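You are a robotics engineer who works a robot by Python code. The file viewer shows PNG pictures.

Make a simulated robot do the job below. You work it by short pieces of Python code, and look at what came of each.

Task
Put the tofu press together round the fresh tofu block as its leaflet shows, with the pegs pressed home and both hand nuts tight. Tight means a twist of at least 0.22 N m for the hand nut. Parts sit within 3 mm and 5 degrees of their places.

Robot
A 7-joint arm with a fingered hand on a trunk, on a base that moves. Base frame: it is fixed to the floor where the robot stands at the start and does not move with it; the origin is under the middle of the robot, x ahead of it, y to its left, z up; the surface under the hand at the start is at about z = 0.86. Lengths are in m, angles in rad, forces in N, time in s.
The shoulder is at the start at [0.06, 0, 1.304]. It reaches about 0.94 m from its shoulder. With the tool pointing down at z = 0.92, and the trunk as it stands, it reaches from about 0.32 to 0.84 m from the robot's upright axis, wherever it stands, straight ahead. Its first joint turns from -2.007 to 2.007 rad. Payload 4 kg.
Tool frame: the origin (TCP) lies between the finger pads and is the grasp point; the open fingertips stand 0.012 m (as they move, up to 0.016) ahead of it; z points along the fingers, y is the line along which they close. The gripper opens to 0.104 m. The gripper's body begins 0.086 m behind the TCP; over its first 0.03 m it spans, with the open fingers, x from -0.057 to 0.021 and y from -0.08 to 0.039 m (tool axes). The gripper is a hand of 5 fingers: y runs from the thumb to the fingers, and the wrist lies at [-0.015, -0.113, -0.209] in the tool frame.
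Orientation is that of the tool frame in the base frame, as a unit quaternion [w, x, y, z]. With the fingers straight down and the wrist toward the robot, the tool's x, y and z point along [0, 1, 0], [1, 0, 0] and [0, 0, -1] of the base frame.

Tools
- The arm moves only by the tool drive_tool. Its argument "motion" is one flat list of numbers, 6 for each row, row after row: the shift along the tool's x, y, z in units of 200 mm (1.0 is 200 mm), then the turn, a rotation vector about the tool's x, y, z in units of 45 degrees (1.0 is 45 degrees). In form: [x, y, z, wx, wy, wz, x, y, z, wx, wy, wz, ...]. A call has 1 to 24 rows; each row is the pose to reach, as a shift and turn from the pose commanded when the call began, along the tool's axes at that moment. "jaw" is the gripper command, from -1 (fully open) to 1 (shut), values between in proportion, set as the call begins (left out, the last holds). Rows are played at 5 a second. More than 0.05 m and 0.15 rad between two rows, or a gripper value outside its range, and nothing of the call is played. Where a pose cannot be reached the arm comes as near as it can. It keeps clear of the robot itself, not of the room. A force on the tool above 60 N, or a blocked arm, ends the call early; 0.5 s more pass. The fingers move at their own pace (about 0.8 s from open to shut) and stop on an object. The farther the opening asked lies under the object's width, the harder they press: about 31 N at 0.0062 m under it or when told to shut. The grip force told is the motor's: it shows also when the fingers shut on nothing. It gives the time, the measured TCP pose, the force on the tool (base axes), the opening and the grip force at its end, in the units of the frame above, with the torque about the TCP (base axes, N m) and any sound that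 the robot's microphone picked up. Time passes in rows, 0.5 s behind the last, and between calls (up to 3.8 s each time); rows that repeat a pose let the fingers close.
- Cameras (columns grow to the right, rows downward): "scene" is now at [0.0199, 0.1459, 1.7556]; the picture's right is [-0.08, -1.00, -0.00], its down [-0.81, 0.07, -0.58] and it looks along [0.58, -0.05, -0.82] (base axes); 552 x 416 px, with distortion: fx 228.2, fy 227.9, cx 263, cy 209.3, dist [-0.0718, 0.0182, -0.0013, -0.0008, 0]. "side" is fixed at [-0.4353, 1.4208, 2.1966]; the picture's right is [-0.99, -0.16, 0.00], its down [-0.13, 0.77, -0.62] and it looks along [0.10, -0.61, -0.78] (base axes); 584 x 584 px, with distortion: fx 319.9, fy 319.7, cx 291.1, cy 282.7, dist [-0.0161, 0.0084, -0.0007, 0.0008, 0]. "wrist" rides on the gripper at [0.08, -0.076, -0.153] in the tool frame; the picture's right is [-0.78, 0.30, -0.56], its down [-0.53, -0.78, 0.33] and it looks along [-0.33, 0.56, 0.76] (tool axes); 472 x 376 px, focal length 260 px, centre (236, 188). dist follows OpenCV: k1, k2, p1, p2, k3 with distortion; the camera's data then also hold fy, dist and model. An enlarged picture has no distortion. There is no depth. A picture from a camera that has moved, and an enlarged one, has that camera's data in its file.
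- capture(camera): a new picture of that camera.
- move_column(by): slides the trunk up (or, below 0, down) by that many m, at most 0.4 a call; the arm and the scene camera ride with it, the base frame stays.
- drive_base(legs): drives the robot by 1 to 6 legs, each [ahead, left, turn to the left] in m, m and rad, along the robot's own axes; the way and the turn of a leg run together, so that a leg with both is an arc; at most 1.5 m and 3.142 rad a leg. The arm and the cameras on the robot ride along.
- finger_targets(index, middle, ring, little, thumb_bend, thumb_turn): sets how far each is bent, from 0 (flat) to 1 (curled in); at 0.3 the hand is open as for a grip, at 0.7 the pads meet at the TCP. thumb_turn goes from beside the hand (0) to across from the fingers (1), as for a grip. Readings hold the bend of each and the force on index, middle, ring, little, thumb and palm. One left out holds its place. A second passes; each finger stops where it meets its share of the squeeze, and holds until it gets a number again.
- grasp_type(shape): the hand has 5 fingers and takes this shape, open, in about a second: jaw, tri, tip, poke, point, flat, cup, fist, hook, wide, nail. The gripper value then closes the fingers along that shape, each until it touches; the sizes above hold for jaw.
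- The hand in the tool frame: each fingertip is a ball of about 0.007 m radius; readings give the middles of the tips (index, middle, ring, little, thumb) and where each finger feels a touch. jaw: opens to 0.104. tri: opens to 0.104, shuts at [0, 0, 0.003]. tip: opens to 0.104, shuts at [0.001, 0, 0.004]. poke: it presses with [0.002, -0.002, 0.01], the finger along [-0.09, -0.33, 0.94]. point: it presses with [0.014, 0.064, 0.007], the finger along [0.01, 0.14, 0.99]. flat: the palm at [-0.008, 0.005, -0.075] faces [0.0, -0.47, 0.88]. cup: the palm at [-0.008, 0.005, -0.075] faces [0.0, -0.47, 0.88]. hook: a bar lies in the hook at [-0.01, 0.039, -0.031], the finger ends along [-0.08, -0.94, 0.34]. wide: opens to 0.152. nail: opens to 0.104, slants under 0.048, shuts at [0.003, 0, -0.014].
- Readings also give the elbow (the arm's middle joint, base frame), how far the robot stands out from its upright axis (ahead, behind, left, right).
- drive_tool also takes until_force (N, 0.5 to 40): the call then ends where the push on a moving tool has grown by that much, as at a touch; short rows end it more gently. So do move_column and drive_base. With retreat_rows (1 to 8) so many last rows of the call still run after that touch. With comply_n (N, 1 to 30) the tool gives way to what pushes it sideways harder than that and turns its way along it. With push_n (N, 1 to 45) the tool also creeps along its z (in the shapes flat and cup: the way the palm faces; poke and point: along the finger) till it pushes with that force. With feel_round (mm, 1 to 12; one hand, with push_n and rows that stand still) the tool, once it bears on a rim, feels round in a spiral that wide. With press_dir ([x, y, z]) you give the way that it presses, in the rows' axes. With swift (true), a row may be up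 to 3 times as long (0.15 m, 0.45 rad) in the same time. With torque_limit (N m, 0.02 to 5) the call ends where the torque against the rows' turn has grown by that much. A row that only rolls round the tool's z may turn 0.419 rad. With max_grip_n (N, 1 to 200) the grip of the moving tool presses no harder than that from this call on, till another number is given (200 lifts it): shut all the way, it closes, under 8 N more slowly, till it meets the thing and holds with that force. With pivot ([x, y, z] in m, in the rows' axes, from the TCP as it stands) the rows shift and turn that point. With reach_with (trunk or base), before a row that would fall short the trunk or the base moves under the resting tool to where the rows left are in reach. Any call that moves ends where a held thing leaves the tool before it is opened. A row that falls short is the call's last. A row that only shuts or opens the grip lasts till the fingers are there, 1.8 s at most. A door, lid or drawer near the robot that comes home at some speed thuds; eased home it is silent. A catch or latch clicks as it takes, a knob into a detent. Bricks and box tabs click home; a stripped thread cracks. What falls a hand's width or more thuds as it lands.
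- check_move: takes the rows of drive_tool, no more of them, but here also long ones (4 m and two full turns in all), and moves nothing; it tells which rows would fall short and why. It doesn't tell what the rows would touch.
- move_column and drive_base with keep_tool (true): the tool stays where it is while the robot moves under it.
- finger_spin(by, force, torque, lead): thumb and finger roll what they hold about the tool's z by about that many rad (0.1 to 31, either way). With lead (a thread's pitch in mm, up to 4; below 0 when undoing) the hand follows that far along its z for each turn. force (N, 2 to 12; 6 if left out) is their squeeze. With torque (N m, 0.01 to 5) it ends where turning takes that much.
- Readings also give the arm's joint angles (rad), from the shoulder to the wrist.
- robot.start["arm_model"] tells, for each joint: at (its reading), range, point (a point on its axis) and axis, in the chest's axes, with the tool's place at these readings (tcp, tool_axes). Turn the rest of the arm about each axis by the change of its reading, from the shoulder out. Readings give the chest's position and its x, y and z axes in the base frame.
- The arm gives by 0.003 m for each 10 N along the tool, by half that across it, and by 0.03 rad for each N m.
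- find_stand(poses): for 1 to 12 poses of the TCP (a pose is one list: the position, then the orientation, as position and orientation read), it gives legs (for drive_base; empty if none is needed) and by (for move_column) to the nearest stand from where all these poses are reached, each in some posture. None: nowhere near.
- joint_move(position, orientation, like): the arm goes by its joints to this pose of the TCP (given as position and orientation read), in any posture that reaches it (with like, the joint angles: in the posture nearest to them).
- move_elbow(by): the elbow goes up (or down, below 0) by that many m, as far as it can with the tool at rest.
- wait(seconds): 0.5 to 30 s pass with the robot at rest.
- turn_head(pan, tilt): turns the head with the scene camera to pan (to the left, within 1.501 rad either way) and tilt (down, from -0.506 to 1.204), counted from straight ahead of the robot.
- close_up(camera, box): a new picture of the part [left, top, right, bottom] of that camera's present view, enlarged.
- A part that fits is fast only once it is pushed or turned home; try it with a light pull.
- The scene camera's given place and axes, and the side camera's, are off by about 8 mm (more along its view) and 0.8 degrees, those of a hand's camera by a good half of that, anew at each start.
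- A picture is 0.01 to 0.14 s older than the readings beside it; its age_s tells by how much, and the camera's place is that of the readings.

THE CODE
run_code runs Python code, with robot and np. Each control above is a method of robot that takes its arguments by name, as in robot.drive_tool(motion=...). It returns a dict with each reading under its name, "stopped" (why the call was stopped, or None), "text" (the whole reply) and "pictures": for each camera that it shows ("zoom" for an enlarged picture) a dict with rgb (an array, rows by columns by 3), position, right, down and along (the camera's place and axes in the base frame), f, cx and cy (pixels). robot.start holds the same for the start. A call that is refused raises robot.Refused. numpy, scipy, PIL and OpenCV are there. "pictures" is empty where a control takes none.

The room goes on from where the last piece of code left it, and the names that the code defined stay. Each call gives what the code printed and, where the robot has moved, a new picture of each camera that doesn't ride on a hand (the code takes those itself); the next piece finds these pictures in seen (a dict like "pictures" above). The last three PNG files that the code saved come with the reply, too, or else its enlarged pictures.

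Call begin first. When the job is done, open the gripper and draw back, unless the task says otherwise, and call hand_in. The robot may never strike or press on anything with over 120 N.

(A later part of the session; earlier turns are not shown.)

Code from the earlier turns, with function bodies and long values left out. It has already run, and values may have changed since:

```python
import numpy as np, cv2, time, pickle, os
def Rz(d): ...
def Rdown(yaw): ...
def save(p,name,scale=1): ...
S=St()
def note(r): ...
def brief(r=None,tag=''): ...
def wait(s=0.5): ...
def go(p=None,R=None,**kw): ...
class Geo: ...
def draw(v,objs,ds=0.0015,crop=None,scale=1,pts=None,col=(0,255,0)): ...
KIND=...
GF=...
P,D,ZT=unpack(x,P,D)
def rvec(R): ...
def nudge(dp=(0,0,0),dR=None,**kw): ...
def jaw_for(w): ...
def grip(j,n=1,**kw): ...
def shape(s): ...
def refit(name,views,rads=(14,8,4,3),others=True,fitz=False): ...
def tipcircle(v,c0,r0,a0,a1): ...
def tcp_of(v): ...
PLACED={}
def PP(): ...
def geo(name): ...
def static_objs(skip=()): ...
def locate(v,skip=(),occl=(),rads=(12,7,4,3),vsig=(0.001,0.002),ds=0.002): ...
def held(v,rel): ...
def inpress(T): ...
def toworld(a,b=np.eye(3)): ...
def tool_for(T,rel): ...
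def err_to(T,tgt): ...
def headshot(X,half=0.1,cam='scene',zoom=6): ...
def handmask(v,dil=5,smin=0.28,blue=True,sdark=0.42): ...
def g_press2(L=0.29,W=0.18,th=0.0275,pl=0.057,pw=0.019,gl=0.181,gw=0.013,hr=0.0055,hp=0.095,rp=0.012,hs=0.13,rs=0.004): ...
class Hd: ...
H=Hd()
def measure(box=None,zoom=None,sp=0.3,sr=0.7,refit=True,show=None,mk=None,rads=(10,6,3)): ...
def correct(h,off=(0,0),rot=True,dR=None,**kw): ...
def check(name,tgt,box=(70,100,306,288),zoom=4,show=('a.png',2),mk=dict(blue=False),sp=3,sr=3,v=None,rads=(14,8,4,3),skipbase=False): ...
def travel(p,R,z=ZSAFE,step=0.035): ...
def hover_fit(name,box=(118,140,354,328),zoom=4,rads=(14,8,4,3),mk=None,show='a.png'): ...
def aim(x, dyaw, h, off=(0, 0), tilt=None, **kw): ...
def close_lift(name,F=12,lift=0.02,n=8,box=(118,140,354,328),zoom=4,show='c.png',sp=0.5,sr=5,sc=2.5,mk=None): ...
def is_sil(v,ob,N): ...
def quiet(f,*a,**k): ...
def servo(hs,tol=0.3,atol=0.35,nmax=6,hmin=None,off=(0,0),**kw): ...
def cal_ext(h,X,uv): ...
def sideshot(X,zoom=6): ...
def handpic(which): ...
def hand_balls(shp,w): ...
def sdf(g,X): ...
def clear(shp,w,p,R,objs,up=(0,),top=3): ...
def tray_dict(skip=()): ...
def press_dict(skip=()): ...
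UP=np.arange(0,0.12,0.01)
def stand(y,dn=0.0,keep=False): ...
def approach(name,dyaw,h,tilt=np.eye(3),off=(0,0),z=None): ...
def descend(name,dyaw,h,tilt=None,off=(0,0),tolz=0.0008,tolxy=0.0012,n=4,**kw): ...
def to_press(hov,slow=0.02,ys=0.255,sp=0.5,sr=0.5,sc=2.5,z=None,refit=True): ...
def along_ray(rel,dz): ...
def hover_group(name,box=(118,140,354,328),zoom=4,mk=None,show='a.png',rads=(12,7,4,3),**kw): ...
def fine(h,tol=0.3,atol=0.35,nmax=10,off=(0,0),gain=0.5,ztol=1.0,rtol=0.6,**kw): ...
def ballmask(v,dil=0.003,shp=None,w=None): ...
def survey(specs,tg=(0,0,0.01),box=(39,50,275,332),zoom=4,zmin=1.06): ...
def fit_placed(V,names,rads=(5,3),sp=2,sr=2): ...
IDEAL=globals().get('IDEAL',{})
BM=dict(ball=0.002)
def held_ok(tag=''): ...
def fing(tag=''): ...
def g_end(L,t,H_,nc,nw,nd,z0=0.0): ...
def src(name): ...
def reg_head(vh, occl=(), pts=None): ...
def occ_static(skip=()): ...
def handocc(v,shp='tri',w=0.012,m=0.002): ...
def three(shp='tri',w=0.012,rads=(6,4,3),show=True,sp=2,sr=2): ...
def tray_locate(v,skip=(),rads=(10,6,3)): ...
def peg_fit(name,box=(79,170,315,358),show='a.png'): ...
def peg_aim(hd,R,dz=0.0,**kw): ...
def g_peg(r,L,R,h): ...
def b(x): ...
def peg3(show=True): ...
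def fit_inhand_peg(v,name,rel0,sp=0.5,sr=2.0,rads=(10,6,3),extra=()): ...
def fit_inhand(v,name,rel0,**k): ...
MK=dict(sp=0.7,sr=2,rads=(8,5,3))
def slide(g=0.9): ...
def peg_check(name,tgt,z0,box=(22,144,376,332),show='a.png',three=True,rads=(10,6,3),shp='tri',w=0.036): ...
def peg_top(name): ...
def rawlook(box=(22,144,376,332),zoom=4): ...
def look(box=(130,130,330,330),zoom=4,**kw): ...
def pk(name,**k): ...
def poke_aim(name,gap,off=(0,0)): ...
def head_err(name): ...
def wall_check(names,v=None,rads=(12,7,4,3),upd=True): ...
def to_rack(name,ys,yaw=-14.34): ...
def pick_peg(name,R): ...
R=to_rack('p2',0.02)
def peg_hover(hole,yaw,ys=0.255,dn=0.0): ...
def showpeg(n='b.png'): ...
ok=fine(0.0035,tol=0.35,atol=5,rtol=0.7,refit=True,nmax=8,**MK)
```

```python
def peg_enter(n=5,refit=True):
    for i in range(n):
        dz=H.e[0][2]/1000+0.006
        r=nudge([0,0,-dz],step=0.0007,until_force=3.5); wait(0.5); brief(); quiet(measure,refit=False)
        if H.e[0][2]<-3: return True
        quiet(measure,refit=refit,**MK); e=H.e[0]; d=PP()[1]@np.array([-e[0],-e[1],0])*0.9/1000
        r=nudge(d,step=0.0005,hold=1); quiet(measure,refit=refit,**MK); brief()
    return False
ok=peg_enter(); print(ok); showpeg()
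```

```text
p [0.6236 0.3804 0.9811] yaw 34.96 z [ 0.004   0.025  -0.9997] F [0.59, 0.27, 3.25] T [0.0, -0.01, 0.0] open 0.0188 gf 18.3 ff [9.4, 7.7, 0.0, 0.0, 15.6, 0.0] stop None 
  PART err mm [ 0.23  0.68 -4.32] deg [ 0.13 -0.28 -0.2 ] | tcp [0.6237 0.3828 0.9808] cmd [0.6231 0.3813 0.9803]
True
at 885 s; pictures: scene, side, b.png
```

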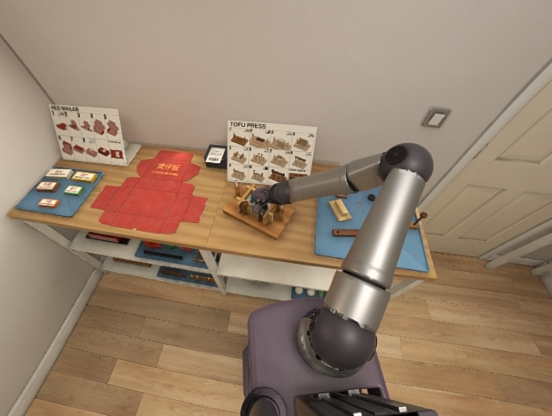

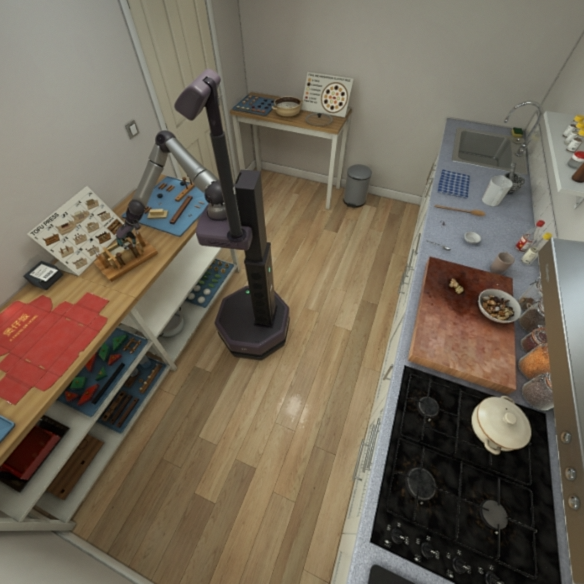

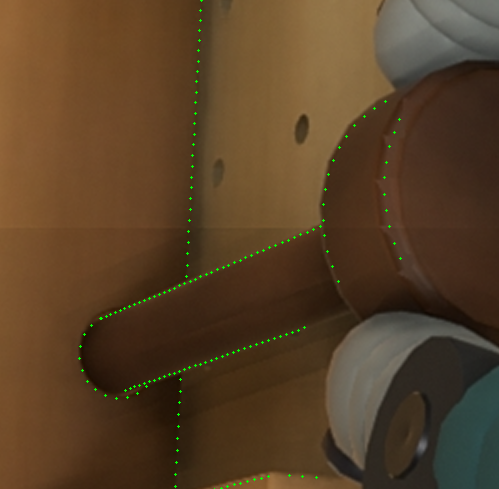

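```python
def peg_push(fmax=20,zt=-13.0):
    for i in range(12):
        t,Rt=tcp_of(H.v); c=clear('tri',0.024,t,Rt,press_dict(),(0,),top=1)[0]
        if H.e[0][2]<zt or c[0]<1.2: break
        e=H.e[0]; hd=e[:2]+np.array([H.e[1][1],-H.e[1][0]])*np.pi/180*92; lat=np.where(np.abs(hd)>0.8,-0.5*hd,0)/1000
        r=nudge(PP()[1]@np.r_[lat,-0.002],step=0.001,hold=3,until_force=15); F=r.get('mean force',r['ft_force'])
        print(' F',F,r['finger forces'],r['stopped'],'clear',c); quiet(measure,refit=False)
        if r['stopped'] or F[2]>fmax: break
peg_push(); showpeg()
```

```text
F [0.12, -0.1, 2.47] [9.9, 7.0, 0.0, 0.1, 15.6, 0.0] None clear (7.7, 'e1', 'thumb')
  PART err mm [ 0.7   0.57 -6.52] deg [ 0.12 -0.26 -0.21] | tcp [0.6241 0.3832 0.9786] cmd [0.6231 0.3813 0.9783]
 F [-0.36, 0.04, 4.15] [10.2, 7.5, 0.0, 0.0, 16.5, 0.0] None clear (5.6, 'e1', 'thumb')
  PART err mm [ 1.19  0.5  -8.21] deg [ 0.12 -0.27 -0.21] | tcp [0.6244 0.3835 0.9769] cmd [0.6231 0.3813 0.9763]
 F [-0.07, -0.11, 6.96] [10.2, 7.5, 0.1, 0.0, 16.7, 0.1] None clear (4.1, 'e1', 'thumb')
  PART err mm [ 1.22 -0.02 -9.39] deg [ 0.15 -0.37 -0.18] | tcp [0.6248 0.3831 0.9757] cmd [0.6231 0.3813 0.9743]
 F [-0.27, -0.3, 9.29] [10.7, 8.5, 0.0, 0.1, 17.5, 0.1] None clear (2.9, 'e1', 'thumb')
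  PART err mm [  2.3    0.83 -12.6 ] deg [ 0.15 -0.38 -0.22] | tcp [0.6247 0.3844 0.9725] cmd [0.6231 0.3813 0.9723]
at 890 s; pictures: scene, side, b.png
```

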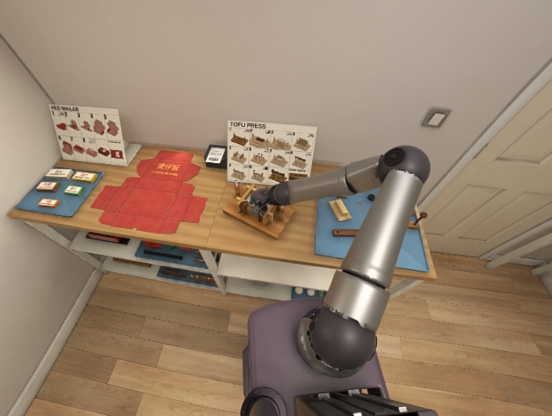

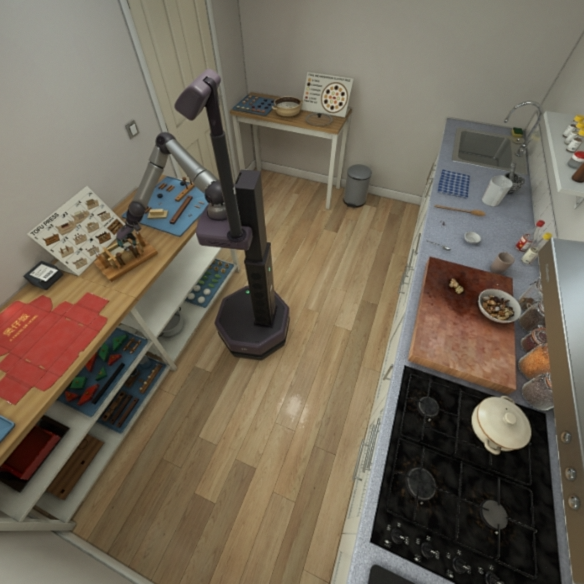

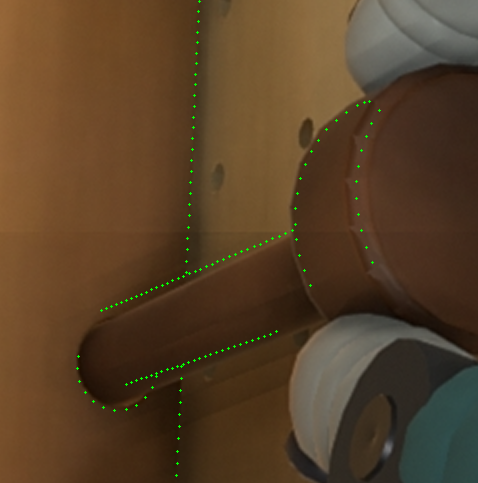

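```python
def peg_release(three=True):
    for i in range(3):
        hd=H.e[0][:2]+np.array([H.e[1][1],-H.e[1][0]])*np.pi/180*92
        if np.abs(hd).max()<0.7: break
        nudge(PP()[1]@np.r_[-0.8*hd/1000,0],step=0.001,hold=2); quiet(measure,refit=False)
    z=H.e[0][2]/1000; F=S.last.get('mean force',S.last['ft_force'])[2]
    r=nudge([0,0,0.00033*max(F,0)],step=0.001,hold=2); brief()
    r=grip(jaw_for(0.036),n=4); brief()
    r=nudge([0,0,0.045],step=0.008,hold=1); brief()
    IDEAL[H.name]=(np.r_[H.tgt[0][:2],-0.0158],np.eye(3))
    PLACED[H.name]=peg_check(H.name,H.tgt[0],z,three=three)
peg_release()
```

```text
PART err mm [  1.04   0.43 -12.63] deg [ 0.07 -0.39 -0.22] | tcp [0.6242 0.3832 0.9725] cmd [0.6227 0.3799 0.9723]
 p [0.6242 0.3797 0.9731] yaw 34.81 z [ 0.004   0.025  -0.9997] F [0.33, 0.19, 2.66] T [0.03, -0.03, -0.01] open 0.0186 gf 18.0 ff [11.4, 8.1, 0.0, 0.0, 16.6, 0.1] stop None 
 p [0.6225 0.3787 0.9736] yaw 34.81 z [ 0.0022  0.0214 -0.9998] F [0.68, 0.81, 3.29] T [-0.12, 0.18, -0.03] open 0.036 gf 0.1 ff [0.1, 0.0, 0.0, 0.0, 6.0, 0.0] stop None 
 p [0.6238 0.3796 1.02  ] yaw 34.81 z [ 0.0031  0.0232 -0.9997] F [0.0, -1.2, -0.2] T [-0.03, -0.04, 0.03] open 0.0354 gf 0.1 ff [0.1, 0.0, 0.1, 0.0, 0.1, 0.0] stop None 
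  shift (np.float64(8.302149264022761), 11, 18)
  PEG p2 tip [  0.14   1.3  -11.91] tilt [ 0.23 -0.6 ] head underside [-36.76  55.95  73.92] sd z 0.17
at 896 s; pictures: scene, side, a.png
```

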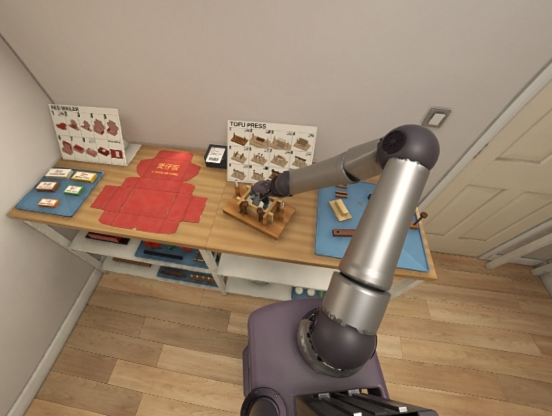

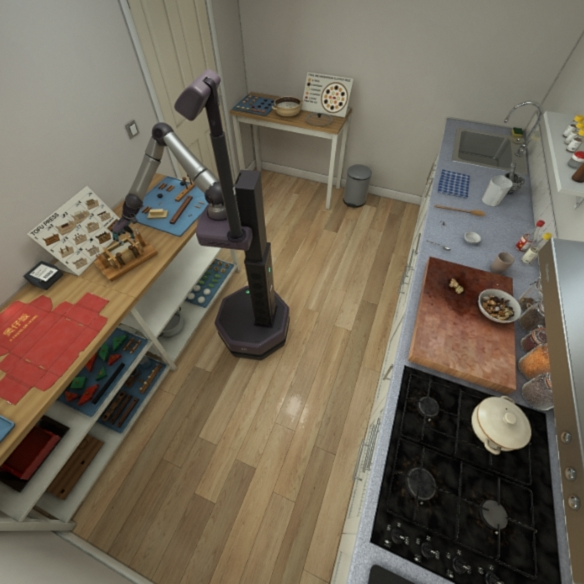

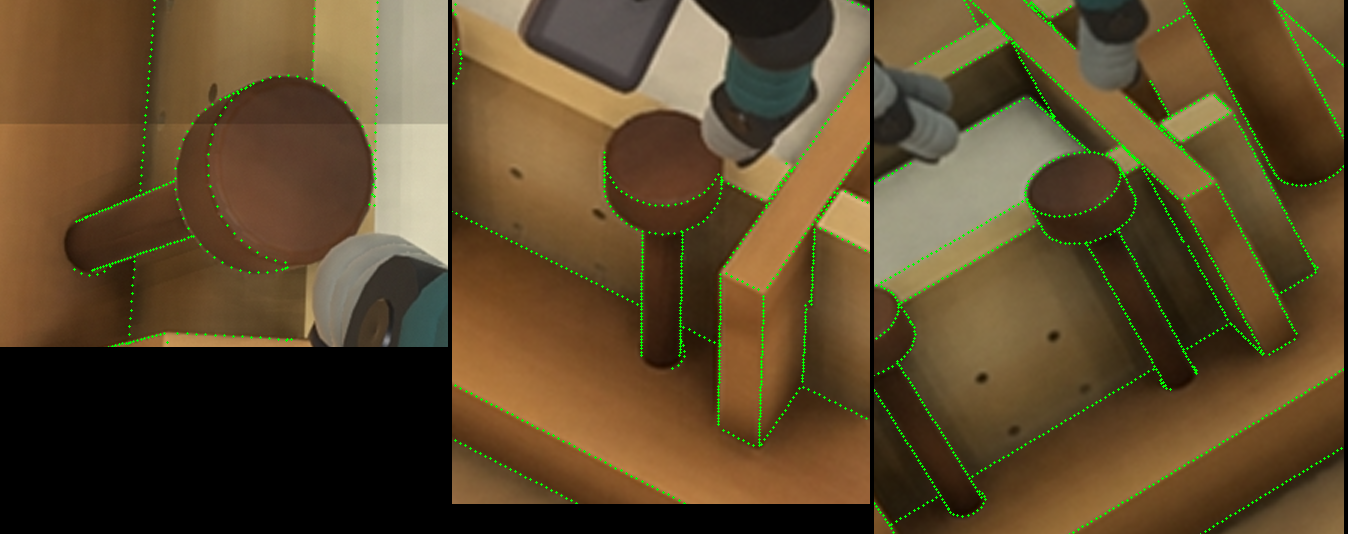

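```python
r=grip(1,n=6,max_grip_n=18); fing()
def tri_aim(name,gap):
    v=look((22,144,376,332),4,**BM); vl=quiet(locate,v); t,Rt=tcp_of(vl); tip=t+Rt@np.array([0.0,0.001,0.012]); want=peg_top(name)+[0,0,gap]
    print('  tip off',((tip-want)*1000).round(1)); return nudge(want-tip,step=0.006,hold=1)
tri_aim('p2',0.005); tri_aim('p2',0.003)
r=nudge([0,0,-0.008],step=0.0008,until_force=3); brief()
for i in range(6):
    r=nudge([0,0,-0.002],step=0.001,hold=3); F=r.get('mean force'); print(F,r['finger forces'],r['position']); PLACED['p2']=pk('p2',rads=(6,3))
    if F[2]>19: break
fing()
```

```text
t 898.6 open 0.0002 gf 18.1 [0.1, 0.0, 0.1, 0.0, 0.0, 0.0] [9.3 2.7 3.9] [-8.2  3.   3.3] [1.2 0.2 1.6]
  tip off [ 2.1  0.2 24.7]
  tip off [-1.1  0.4  1.2]
 p [0.6205 0.38   0.9904] yaw 34.96 z [ 0.0049  0.0267 -0.9996] F [0.5, 0.7, -0.5] T [0.02, -0.03, 0.02] open 0.0002 gf 17.8 ff [0.0, 0.0, 0.0, 0.1, 0.1, 0.0] stop stopped in row 6: the force on the tool changed by as much as was asked; the commanded pose now lies on the row's line, as far along as the tool got 
[0.52, -0.28, 3.22] [0.0, 0.0, 0.0, 0.1, 0.0, 0.0] [0.621, 0.3801, 0.9907]
  PEG p2 tip [  0.1   -0.13 -12.24] tilt [-0.21 -0.03] head underside [-35.8   56.48  73.59] sd z 1.60
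[-0.16, 0.74, 7.57] [0.0, 0.1, 0.1, 0.0, 0.0, 0.0] [0.6207, 0.3813, 0.9904]
  PEG p2 tip [  0.05  -0.14 -12.3 ] tilt [-0.28  0.37] head underside [-35.14  56.45  73.53] sd z 1.50
[0.28, 0.76, 7.98] [0.0, 0.1, 0.1, 0.0, 0.0, 0.0] [0.6216, 0.3798, 0.9891]
  PEG p2 tip [  0.    -0.08 -12.08] tilt [-0.66  0.5 ] head underside [-34.95  56.94  73.75] sd z 1.39
[-0.43, 1.01, 10.13] [0.0, 0.0, 0.0, 0.0, 0.1, 0.1] [0.6215, 0.3817, 0.9877]
  PEG p2 tip [  0.08  -0.06 -13.05] tilt [-0.55  0.39] head underside [-35.03  56.7   72.78] sd z 1.40
[-1.0, 1.49, 14.44] [29.3, 0.0, 0.0, 0.0, 0.1, 0.0] [0.6214, 0.3821, 0.9875]
  PEG p2 tip [ -0.06  -0.03 -12.62] tilt [-0.9  0.4] head underside [-35.08  57.2   73.2 ] sd z 1.33
[-2.43, 1.98, 16.5] [31.7, 0.0, 0.0, 0.0, 0.0, 0.0] [0.6214, 0.3807, 0.9867]
  PEG p2 tip [  0.03   0.02 -12.6 ] tilt [-0.89  0.37] head underside [-35.1   57.21  73.22] sd z 1.38
 t 924.8 open 0.0002 gf 18.0 [31.7, 0.0, 0.0, 0.0, 0.0, 0.0] [10.4  4.4  4.2] [-8.9  1.1  2.1] [0.9 3.4 1.3]
at 925 s; pictures: scene, side, a.png
```

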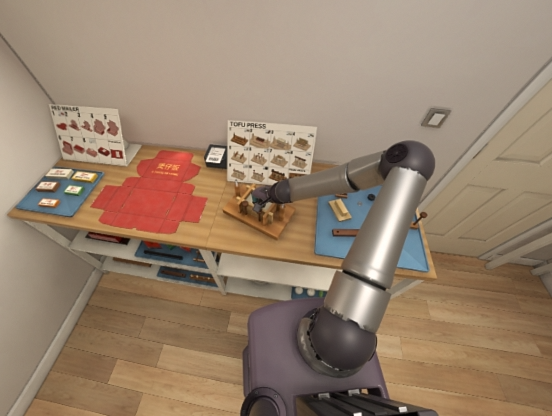

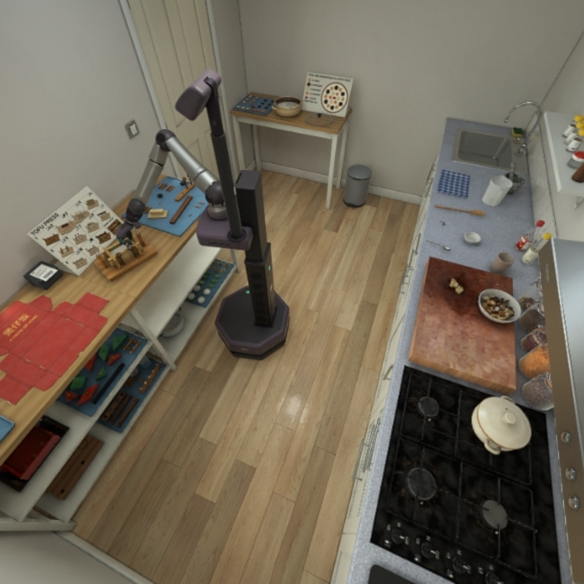

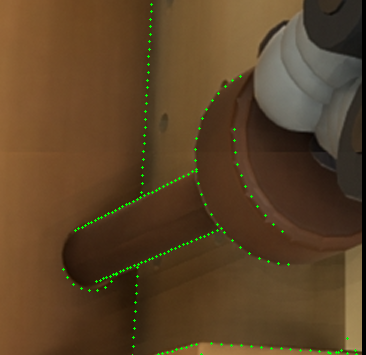

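```python
r=nudge([0,0,0.010],step=0.002,hold=1); brief(); r=nudge([0,0,0.04],step=0.012,hold=1,jaw=jaw_for(0.036))
PLACED['p2']=peg_check('p2',IDEAL['p2'][0],-0.014); wall_check(['l2','e1'],upd=False)
```

```text
p [0.6223 0.3785 0.9908] yaw 34.81 z [ 0.005   0.0268 -0.9996] F [0.0, -0.2, -0.1] T [0.0, 0.03, 0.02] open 0.0002 gf 18.0 ff [0.0, 0.1, 0.0, 0.0, 0.0, 0.1] stop None 
  shift (np.float64(8.361739889784849), 11, 18)
  PEG p2 tip [ -0.05   1.37 -14.52] tilt [0.  0.8] head underside [-34.85  56.37  71.31] sd z 0.16
   l2 mm [-0.12 -0.17  0.3 ] deg [-0.05  0.18 -0.11]
   e1 mm [0.32 0.27 0.3 ] deg [ 0.1   0.06 -0.05]
at 930 s; pictures: scene, side, a.png
```

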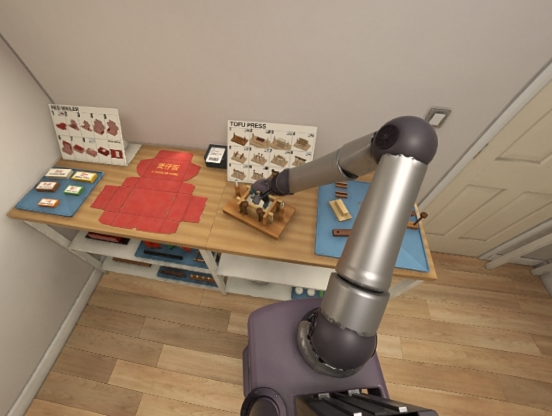

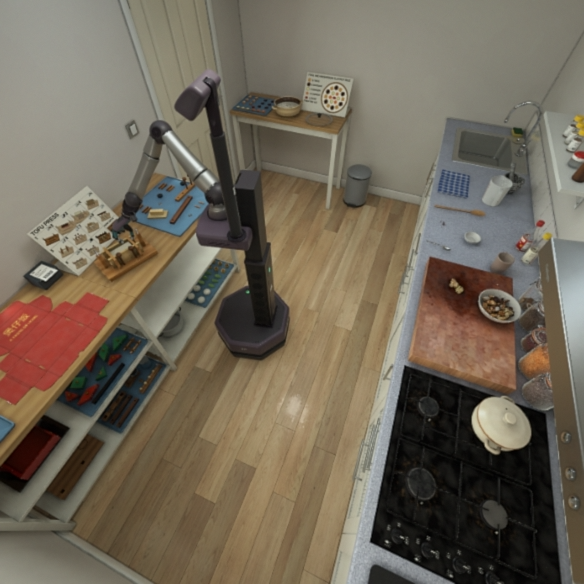

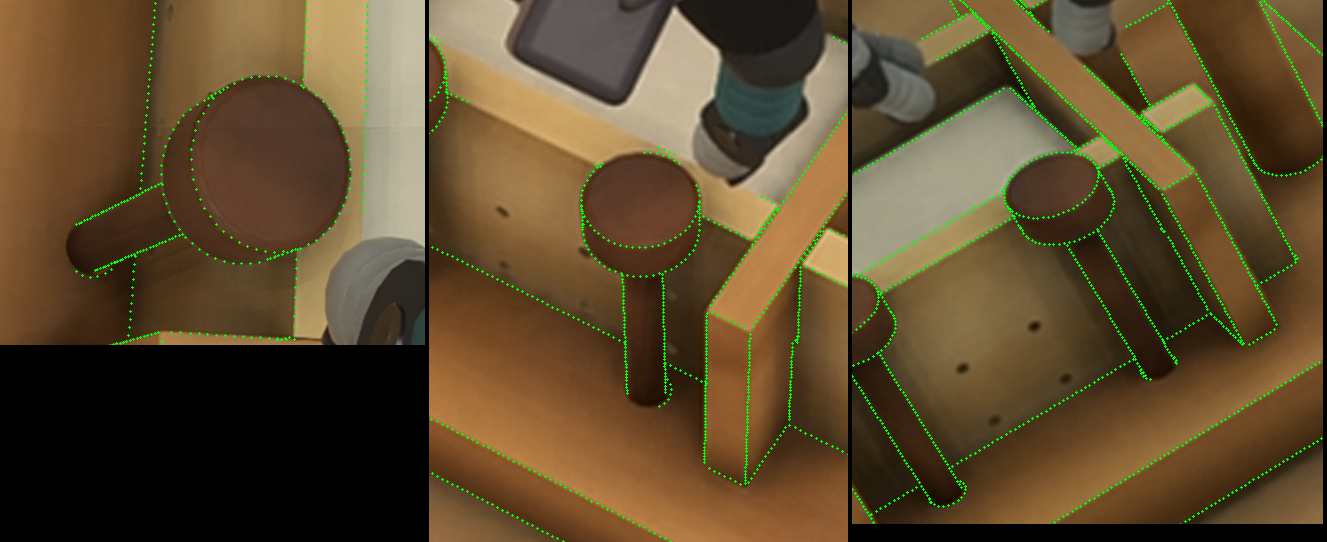

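```python
for hole,psis in (((-0.036,-0.055),(-80,-90,-100)),((0.036,-0.055),(100,110,120))):
    for psi in psis:
        p=toworld((*hole,0.0946-0.011))[0]; print(hole,psi,clear('tri',0.036,p,Rdown(psi),press_dict(),UP,top=4))
R=to_rack('p3',0.0); pick_peg('p3',R)
```

```text
(-0.036, -0.055) -80 [(1.5, 'l1', 'thumb'), (2.6, 'e1', 'middle'), (19.6, 'tofu', 'thumb'), (36.6, 'posts', 'little')]
(-0.036, -0.055) -90 [(1.5, 'l1', 'thumb'), (2.6, 'e1', 'middle'), (20.9, 'tofu', 'thumb'), (35.6, 'posts', 'little')]
(-0.036, -0.055) -100 [(1.5, 'l1', 'thumb'), (2.6, 'e1', 'middle'), (23.0, 'tofu', 'thumb'), (37.5, 'posts', 'little')]
(0.036, -0.055) 100 [(2.7, 'l1', 'middle'), (3.2, 'e2', 'middle'), (19.6, 'tofu', 'index'), (32.8, 'posts', 'middle')]
(0.036, -0.055) 110 [(2.6, 'l1', 'middle'), (3.4, 'e2', 'middle'), (19.4, 'tofu', 'index'), (33.6, 'posts', 'middle')]
(0.036, -0.055) 120 [(2.6, 'l1', 'middle'), (4.3, 'e2', 'middle'), (19.4, 'tofu', 'index'), (36.5, 'posts', 'middle')]
  base at [-0.003, -0.0051, 1.2835]
[(13.4, 'p3', 'thumb'), (27.3, 'p4', 'ring'), (72.4, 'rack', 'index')]
  tray corr [[ 0.19 -0.13 -0.56 -0.71 -1.59 -0.54]]
  peg [ 0.574  -0.2719  1.1727  0.5053] head [ 0.5748 -0.2739  0.9628] head in tool [-3.22 -2.07 62.9 ]
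  tray corr [[ 0.58  0.6   0.45 -0.93 -1.52 -0.73]]
  peg [ 0.5736 -0.2715  1.4747  0.8235] head [ 0.575  -0.274   0.9628] head in tool [ 2.    0.81 18.73]
  tray corr [[-0.62  0.45  1.06 -0.25 -1.28 -1.39]]
  peg [ 0.5738 -0.2716  1.358   0.6919] head [ 0.5749 -0.2739  0.9628] head in tool [-1.   -0.15  4.42]
  tray corr [[-1.08  0.37  0.   -0.5  -1.11 -1.21]]
  peg [ 0.5738 -0.2715  1.4638  0.6564] head [ 0.5749 -0.274   0.9628] head in tool [-0.34 -1.29  3.3 ]
 t 948.8 open 0.0205 gf 18.5 [8.5, 6.6, 0.0, 0.0, 15.0, 0.2] [ 8.9 18.1  4.1] [-9.3 15.1  2.4] [  0.2 -17.3   1.8]
 p [ 0.5764 -0.2752  0.996 ] yaw -14.13 z [-0.0056  0.0007 -1.    ] F [-0.8, -0.2, 0.2] T [0.0, -0.01, 0.05] open 0.0204 gf 18.4 ff [8.6, 6.4, 0.1, 0.1, 15.0, 0.0] stop None 
  fit: n 305 median px 0.42 in 1px 0.92
  in hand change mm [3.09 0.87 0.01] deg [-0.6   2.46]
[ 0.0005 -0.0023  0.0943] [ 0.0206  0.039  -0.999 ]
at 951 s; pictures: scene, side, a.png, b.png
```

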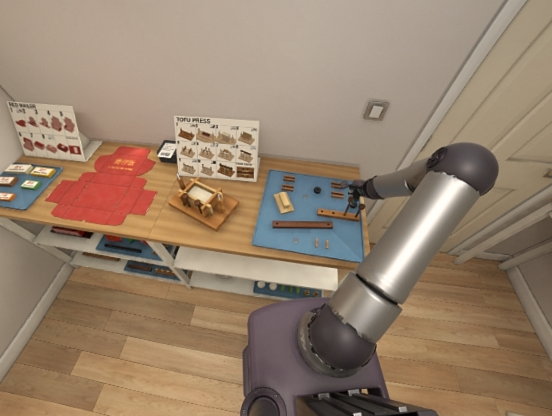

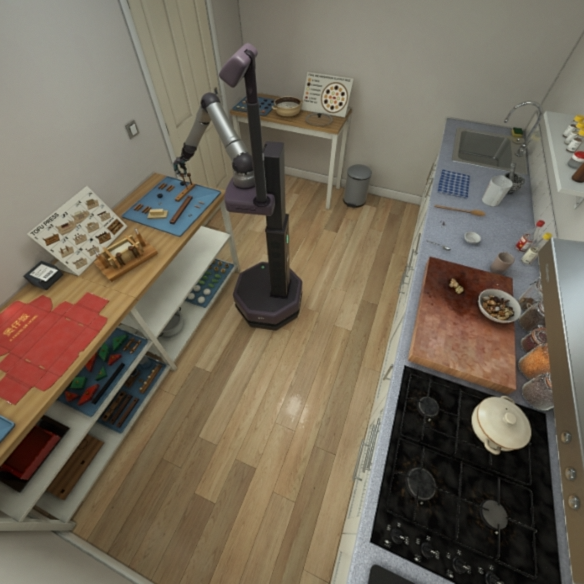

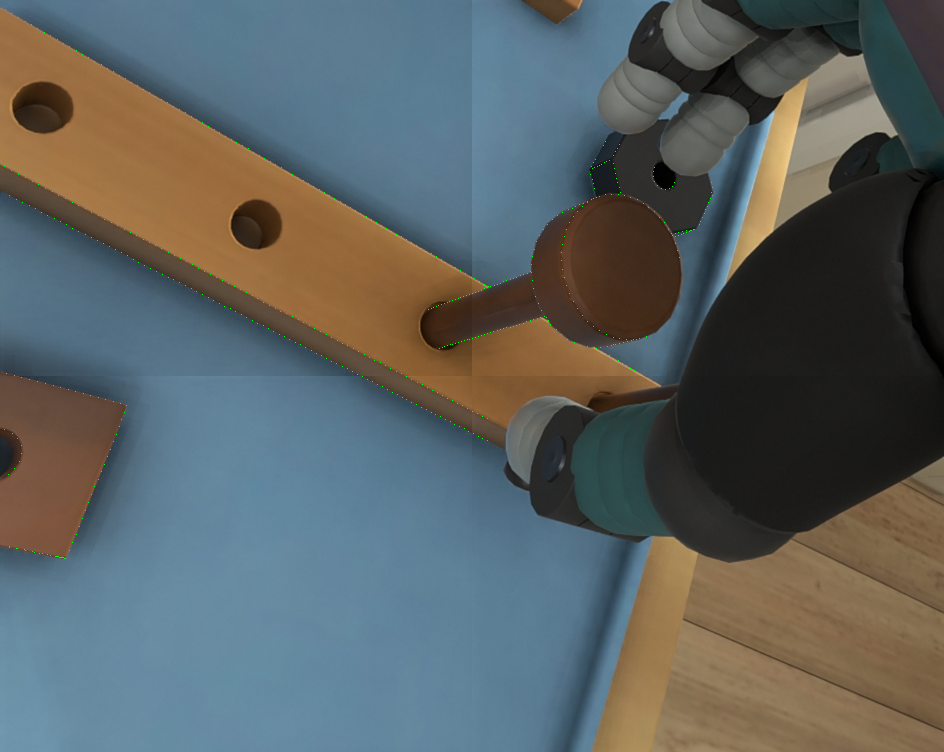

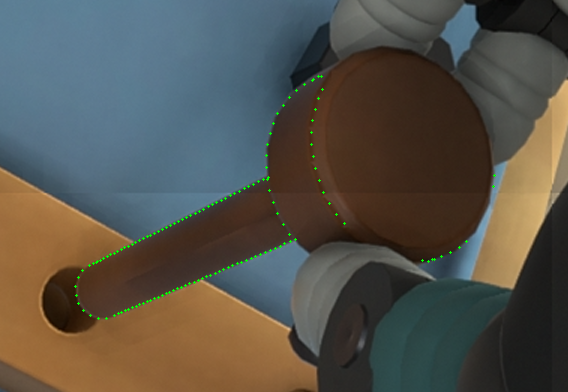

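```python
peg_hover((-0.036,-0.055),-90)
save(draw(H.v,static_objs()+[(geo(H.name),H.T)]),'a.png'); held_ok()
```

```text
p [ 0.5776 -0.2746  1.1498] yaw -14.13 z [-0.0056  0.0007 -1.    ] F [0.4, -0.5, -0.2] T [0.02, 0.0, -0.01] open 0.0211 gf 18.0 ff [10.3, 7.1, 0.1, 0.0, 16.3, 0.0] stop None 
  base at [0.0638, 0.2501, 1.284]
 p [0.7201 0.3161 1.0698] yaw -90.11 z [ 0.     0.002 -1.   ] F [0.3, 0.2, -0.7] T [-0.01, -0.03, 0.0] open 0.0211 gf 18.4 ff [10.0, 6.5, 0.0, 0.0, 15.2, 0.1] stop None 
[-0.754, 1.325, -1.112, 1.044, 0.447, 1.271, 1.592]
  in hand change mm [0.05 0.2  0.01] deg [ 0.16 -0.73]
  PART err mm [ 4.03 -4.37 84.08] deg [ 1.94 -1.73 -0.13] | tcp [0.7202 0.3182 1.0693] cmd [0.719  0.318  1.0705]
  fit: n 304 median px 0.89 in 1px 0.52
  in hand change mm [-0.    0.17  0.01] deg [-0.29  0.2 ]
  PART err mm [ 0.77 -1.52 29.95] deg [ 0.24  0.62 -0.17] | tcp [0.7158 0.3217 1.0152] cmd [0.7137 0.3202 1.0165]
 p [0.7132 0.3197 1.016 ] yaw -90.12 z [ 0.004 -0.044 -0.999] F [-0.3, 0.1, -0.4] T [0.02, 0.0, -0.03] open 0.0211 gf 17.4 ff [10.1, 6.5, 0.0, 0.0, 15.1, 0.0] stop None
at 964 s; pictures: scene, side, a.png
```

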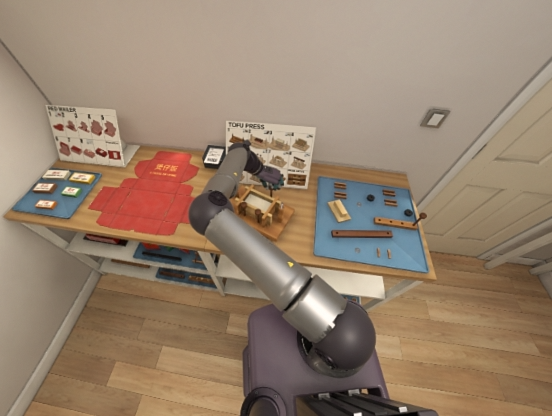

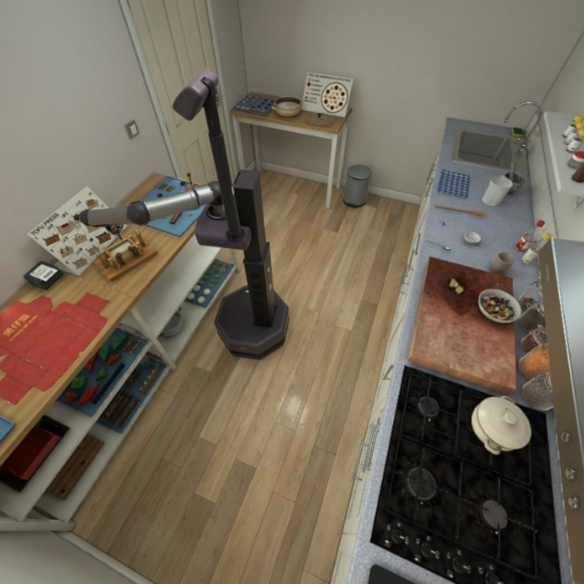

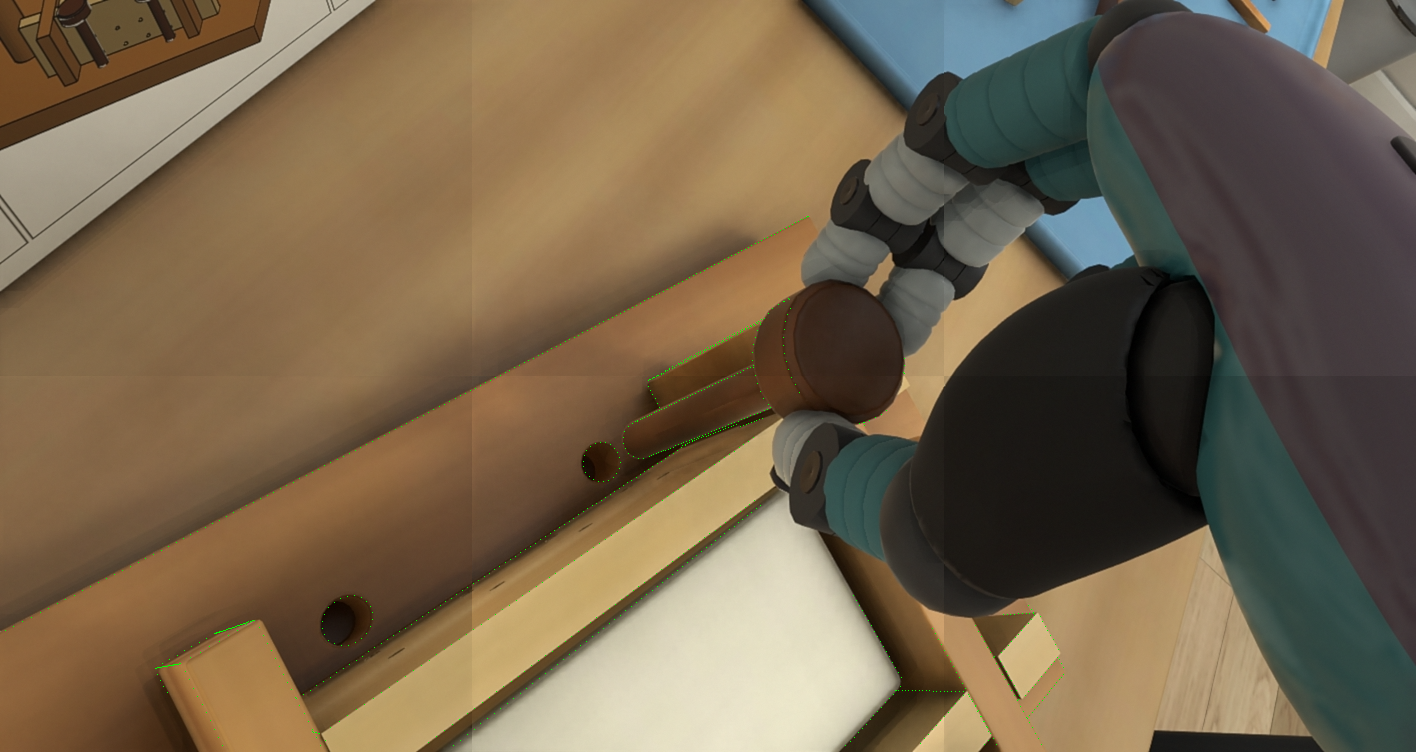

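```python
correct(0.006,step=0.004); measure(refit=True,**MK)
ok=fine(0.004,tol=0.35,atol=5,rtol=0.7,refit=True,nmax=8,**MK); print(ok); showpeg(); save(H.v['rgb'][250:560,520:940],'a.png',3)
```

```text
fit: n 590 median px 0.38 in 1px 0.71
  view corr [[ 1.37 -1.15 -0.31 -0.05  2.35 -0.38]]
  fit: n 306 median px 1.27 in 1px 0.45
  in hand change mm [ 0.08 -0.    0.01] deg [ 0.17 -0.2 ]
  PART err mm [ 0.05 -0.53  5.51] deg [-0.51 -0.46  0.28] | tcp [0.7125 0.3209 0.9907] cmd [0.7111 0.3198 0.9925]
  fit: n 304 median px 0.98 in 1px 0.53
  in hand change mm [0.   0.02 0.01] deg [-0.05 -0.04]
  PART err mm [0.25 0.66 5.32] deg [-0.2  -0.13  0.31] | tcp [0.7123 0.3218 0.9905] cmd [0.7116 0.32   0.9918]
  in hand change mm [ 0.02 -0.03  0.01] deg [0.08 0.09]
  PART err mm [0.25 0.27 4.67] deg [ 0.05 -0.16  0.3 ] | tcp [0.713  0.3214 0.9899] cmd [0.7118 0.3197 0.9911]
True
at 967 s; pictures: scene, side, b.png, a.png
```

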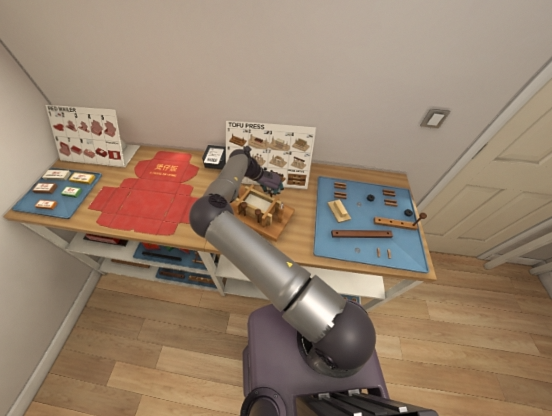

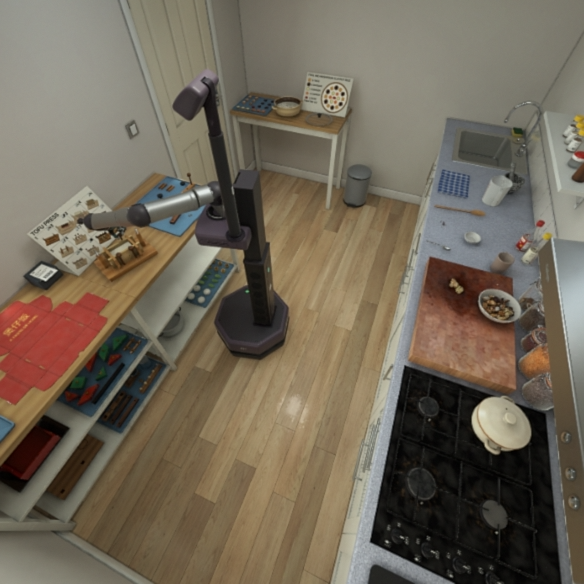

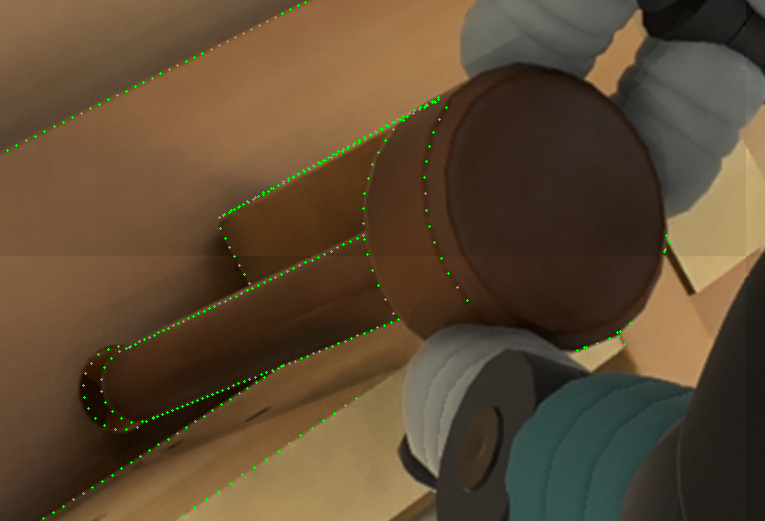

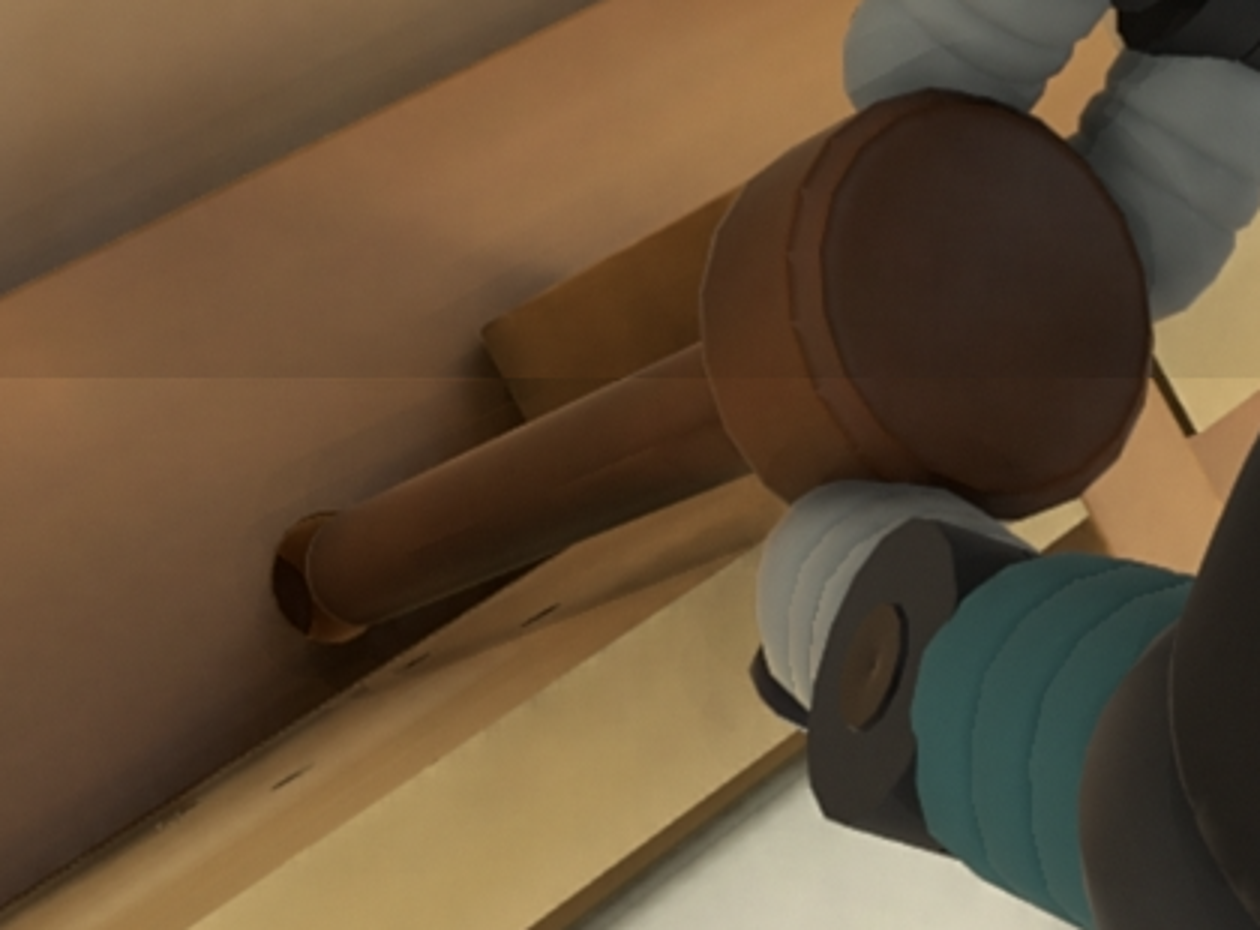

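```python
ok=peg_enter(); print(ok); showpeg()
if ok: peg_push(zt=-10.5); showpeg()
```

```text
p [0.7109 0.3193 0.9809] yaw -89.55 z [ 0.0121 -0.0359 -0.9993] F [0.18, 0.8, -0.2] T [0.06, -0.01, 0.0] open 0.0211 gf 17.4 ff [10.6, 5.8, 0.1, 0.0, 15.7, 0.1] stop None 
  PART err mm [-0.31  0.24 -4.24] deg [ 0.1  -0.23  0.26] | tcp [0.7127 0.3208 0.981 ] cmd [0.7109 0.3192 0.9808]
True
 F [-0.26, 0.08, 1.4] [10.8, 5.9, 0.1, 0.0, 15.9, 0.0] None clear (7.1, 'l1', 'thumb')
  PART err mm [-0.12  0.18 -4.35] deg [ 0.07 -0.23  0.26] | tcp [0.7128 0.3209 0.9809] cmd [0.7109 0.3192 0.9788]
 F [0.17, 0.39, 2.68] [10.6, 6.1, 0.0, 0.1, 16.0, 0.0] None clear (6.9, 'l1', 'thumb')
  PART err mm [ 0.5  -0.56 -5.33] deg [ 0.1  -0.16  0.26] | tcp [0.7139 0.3211 0.9799] cmd [0.7109 0.3192 0.9768]
 F [0.15, -0.02, 3.6] [10.3, 6.8, 0.0, 0.0, 16.1, 0.0] None clear (5.9, 'l1', 'thumb')
  PART err mm [-0.25 -0.1  -7.79] deg [ 0.06 -0.07  0.29] | tcp [0.7131 0.3209 0.9774] cmd [0.7109 0.3192 0.9748]
 F [-0.16, -0.06, 5.28] [10.5, 7.0, 0.0, 0.0, 16.4, 0.2] None clear (3.4, 'l1', 'thumb')
  PART err mm [-0.03  0.46 -8.58] deg [ 0.02 -0.16  0.32] | tcp [0.7126 0.3213 0.9766] cmd [0.7109 0.3192 0.9728]
 F [-0.01, 0.29, 8.5] [10.8, 7.0, 0.1, 0.0, 17.2, 0.0] None clear (2.7, 'l1', 'thumb')
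  PART err mm [-0.32 -0.41 -9.72] deg [ 0.   -0.26  0.29] | tcp [0.7131 0.3204 0.9755] cmd [0.7109 0.3192 0.9708]
 F [-0.26, 0.54, 9.57] [10.8, 7.1, 0.1, 0.0, 17.6, 0.1] None clear (1.5, 'l1', 'thumb')
  PART err mm [  0.37  -1.29 -10.4 ] deg [-0.05 -0.16  0.31] | tcp [0.7142 0.3207 0.9748] cmd [0.7109 0.3192 0.9688]
at 979 s; pictures: scene, side, b.png
```

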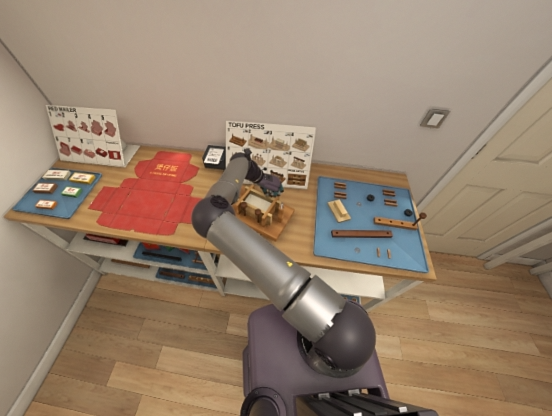

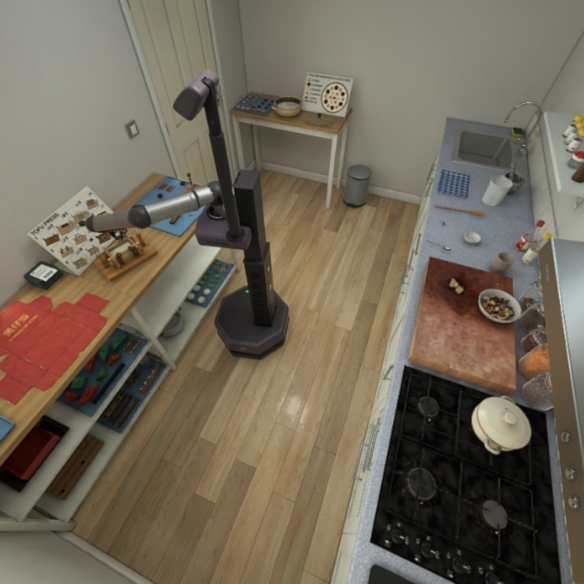

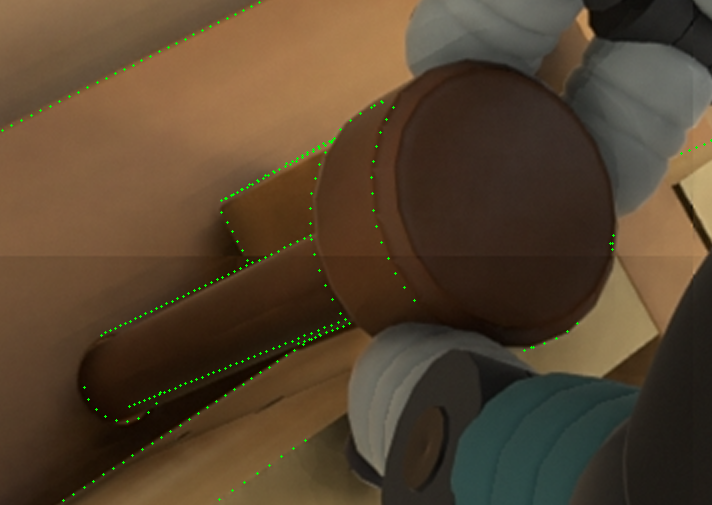

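```python
def unload(th=1.2,n=8):
    for i in range(n):
        F=S.last.get('mean force',S.last['ft_force'])[2]
        if F<th: break
        nudge([0,0,min(0.003,max(0.001,0.0003*F))],step=0.001,hold=3)
def peg_release(three=True):
    for i in range(3):
        hd=H.e[0][:2]+np.array([H.e[1][1],-H.e[1][0]])*np.pi/180*92
        if np.abs(hd).max()<0.7: break
        nudge(PP()[1]@np.r_[-0.8*hd/1000,0],step=0.001,hold=3); quiet(measure,refit=False)
    z=H.e[0][2]/1000; unload(); brief()
    r=grip(jaw_for(0.034),n=4); brief()
    r=nudge([0,0,0.045],step=0.008,hold=1); brief()
    IDEAL[H.name]=(np.r_[H.tgt[0][:2],-0.0158],np.eye(3))
    PLACED[H.name]=peg_check(H.name,H.tgt[0],z,three=three)
peg_release()
```

```text
PART err mm [  0.45  -0.82 -10.57] deg [-0.11 -0.14  0.28] | tcp [0.7138 0.3211 0.9746] cmd [0.71   0.3197 0.9688]
 p [0.7113 0.3198 0.9749] yaw -89.67 z [ 0.0121 -0.0379 -0.9992] F [0.12, -0.28, -1.0] T [-0.02, 0.04, -0.01] open 0.0211 gf 18.8 ff [10.8, 6.0, 0.0, 0.1, 15.8, 0.1] stop None 
 p [0.7109 0.3199 0.9758] yaw -89.67 z [ 0.0121 -0.0379 -0.9992] F [-0.13, -0.13, -0.55] T [-0.02, 0.03, -0.01] open 0.036 gf 0.0 ff [0.1, 0.0, 0.0, 0.0, 0.0, 0.0] stop None 
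 p [0.7107 0.3188 1.0207] yaw -89.55 z [ 0.0121 -0.0339 -0.9994] F [0.3, 0.0, 0.0] T [-0.01, 0.01, 0.01] open 0.036 gf 0.1 ff [0.1, 0.0, 0.0, 0.0, 0.0, 0.0] stop None 
  shift (np.float64(8.91018198649785), 11, 18)
  PEG p3 tip [  0.13   0.37 -10.74] tilt [-0.08 -0.24] head underside [-36.22 -54.51  75.09] sd z 0.08
at 987 s; pictures: scene, side, a.png
```

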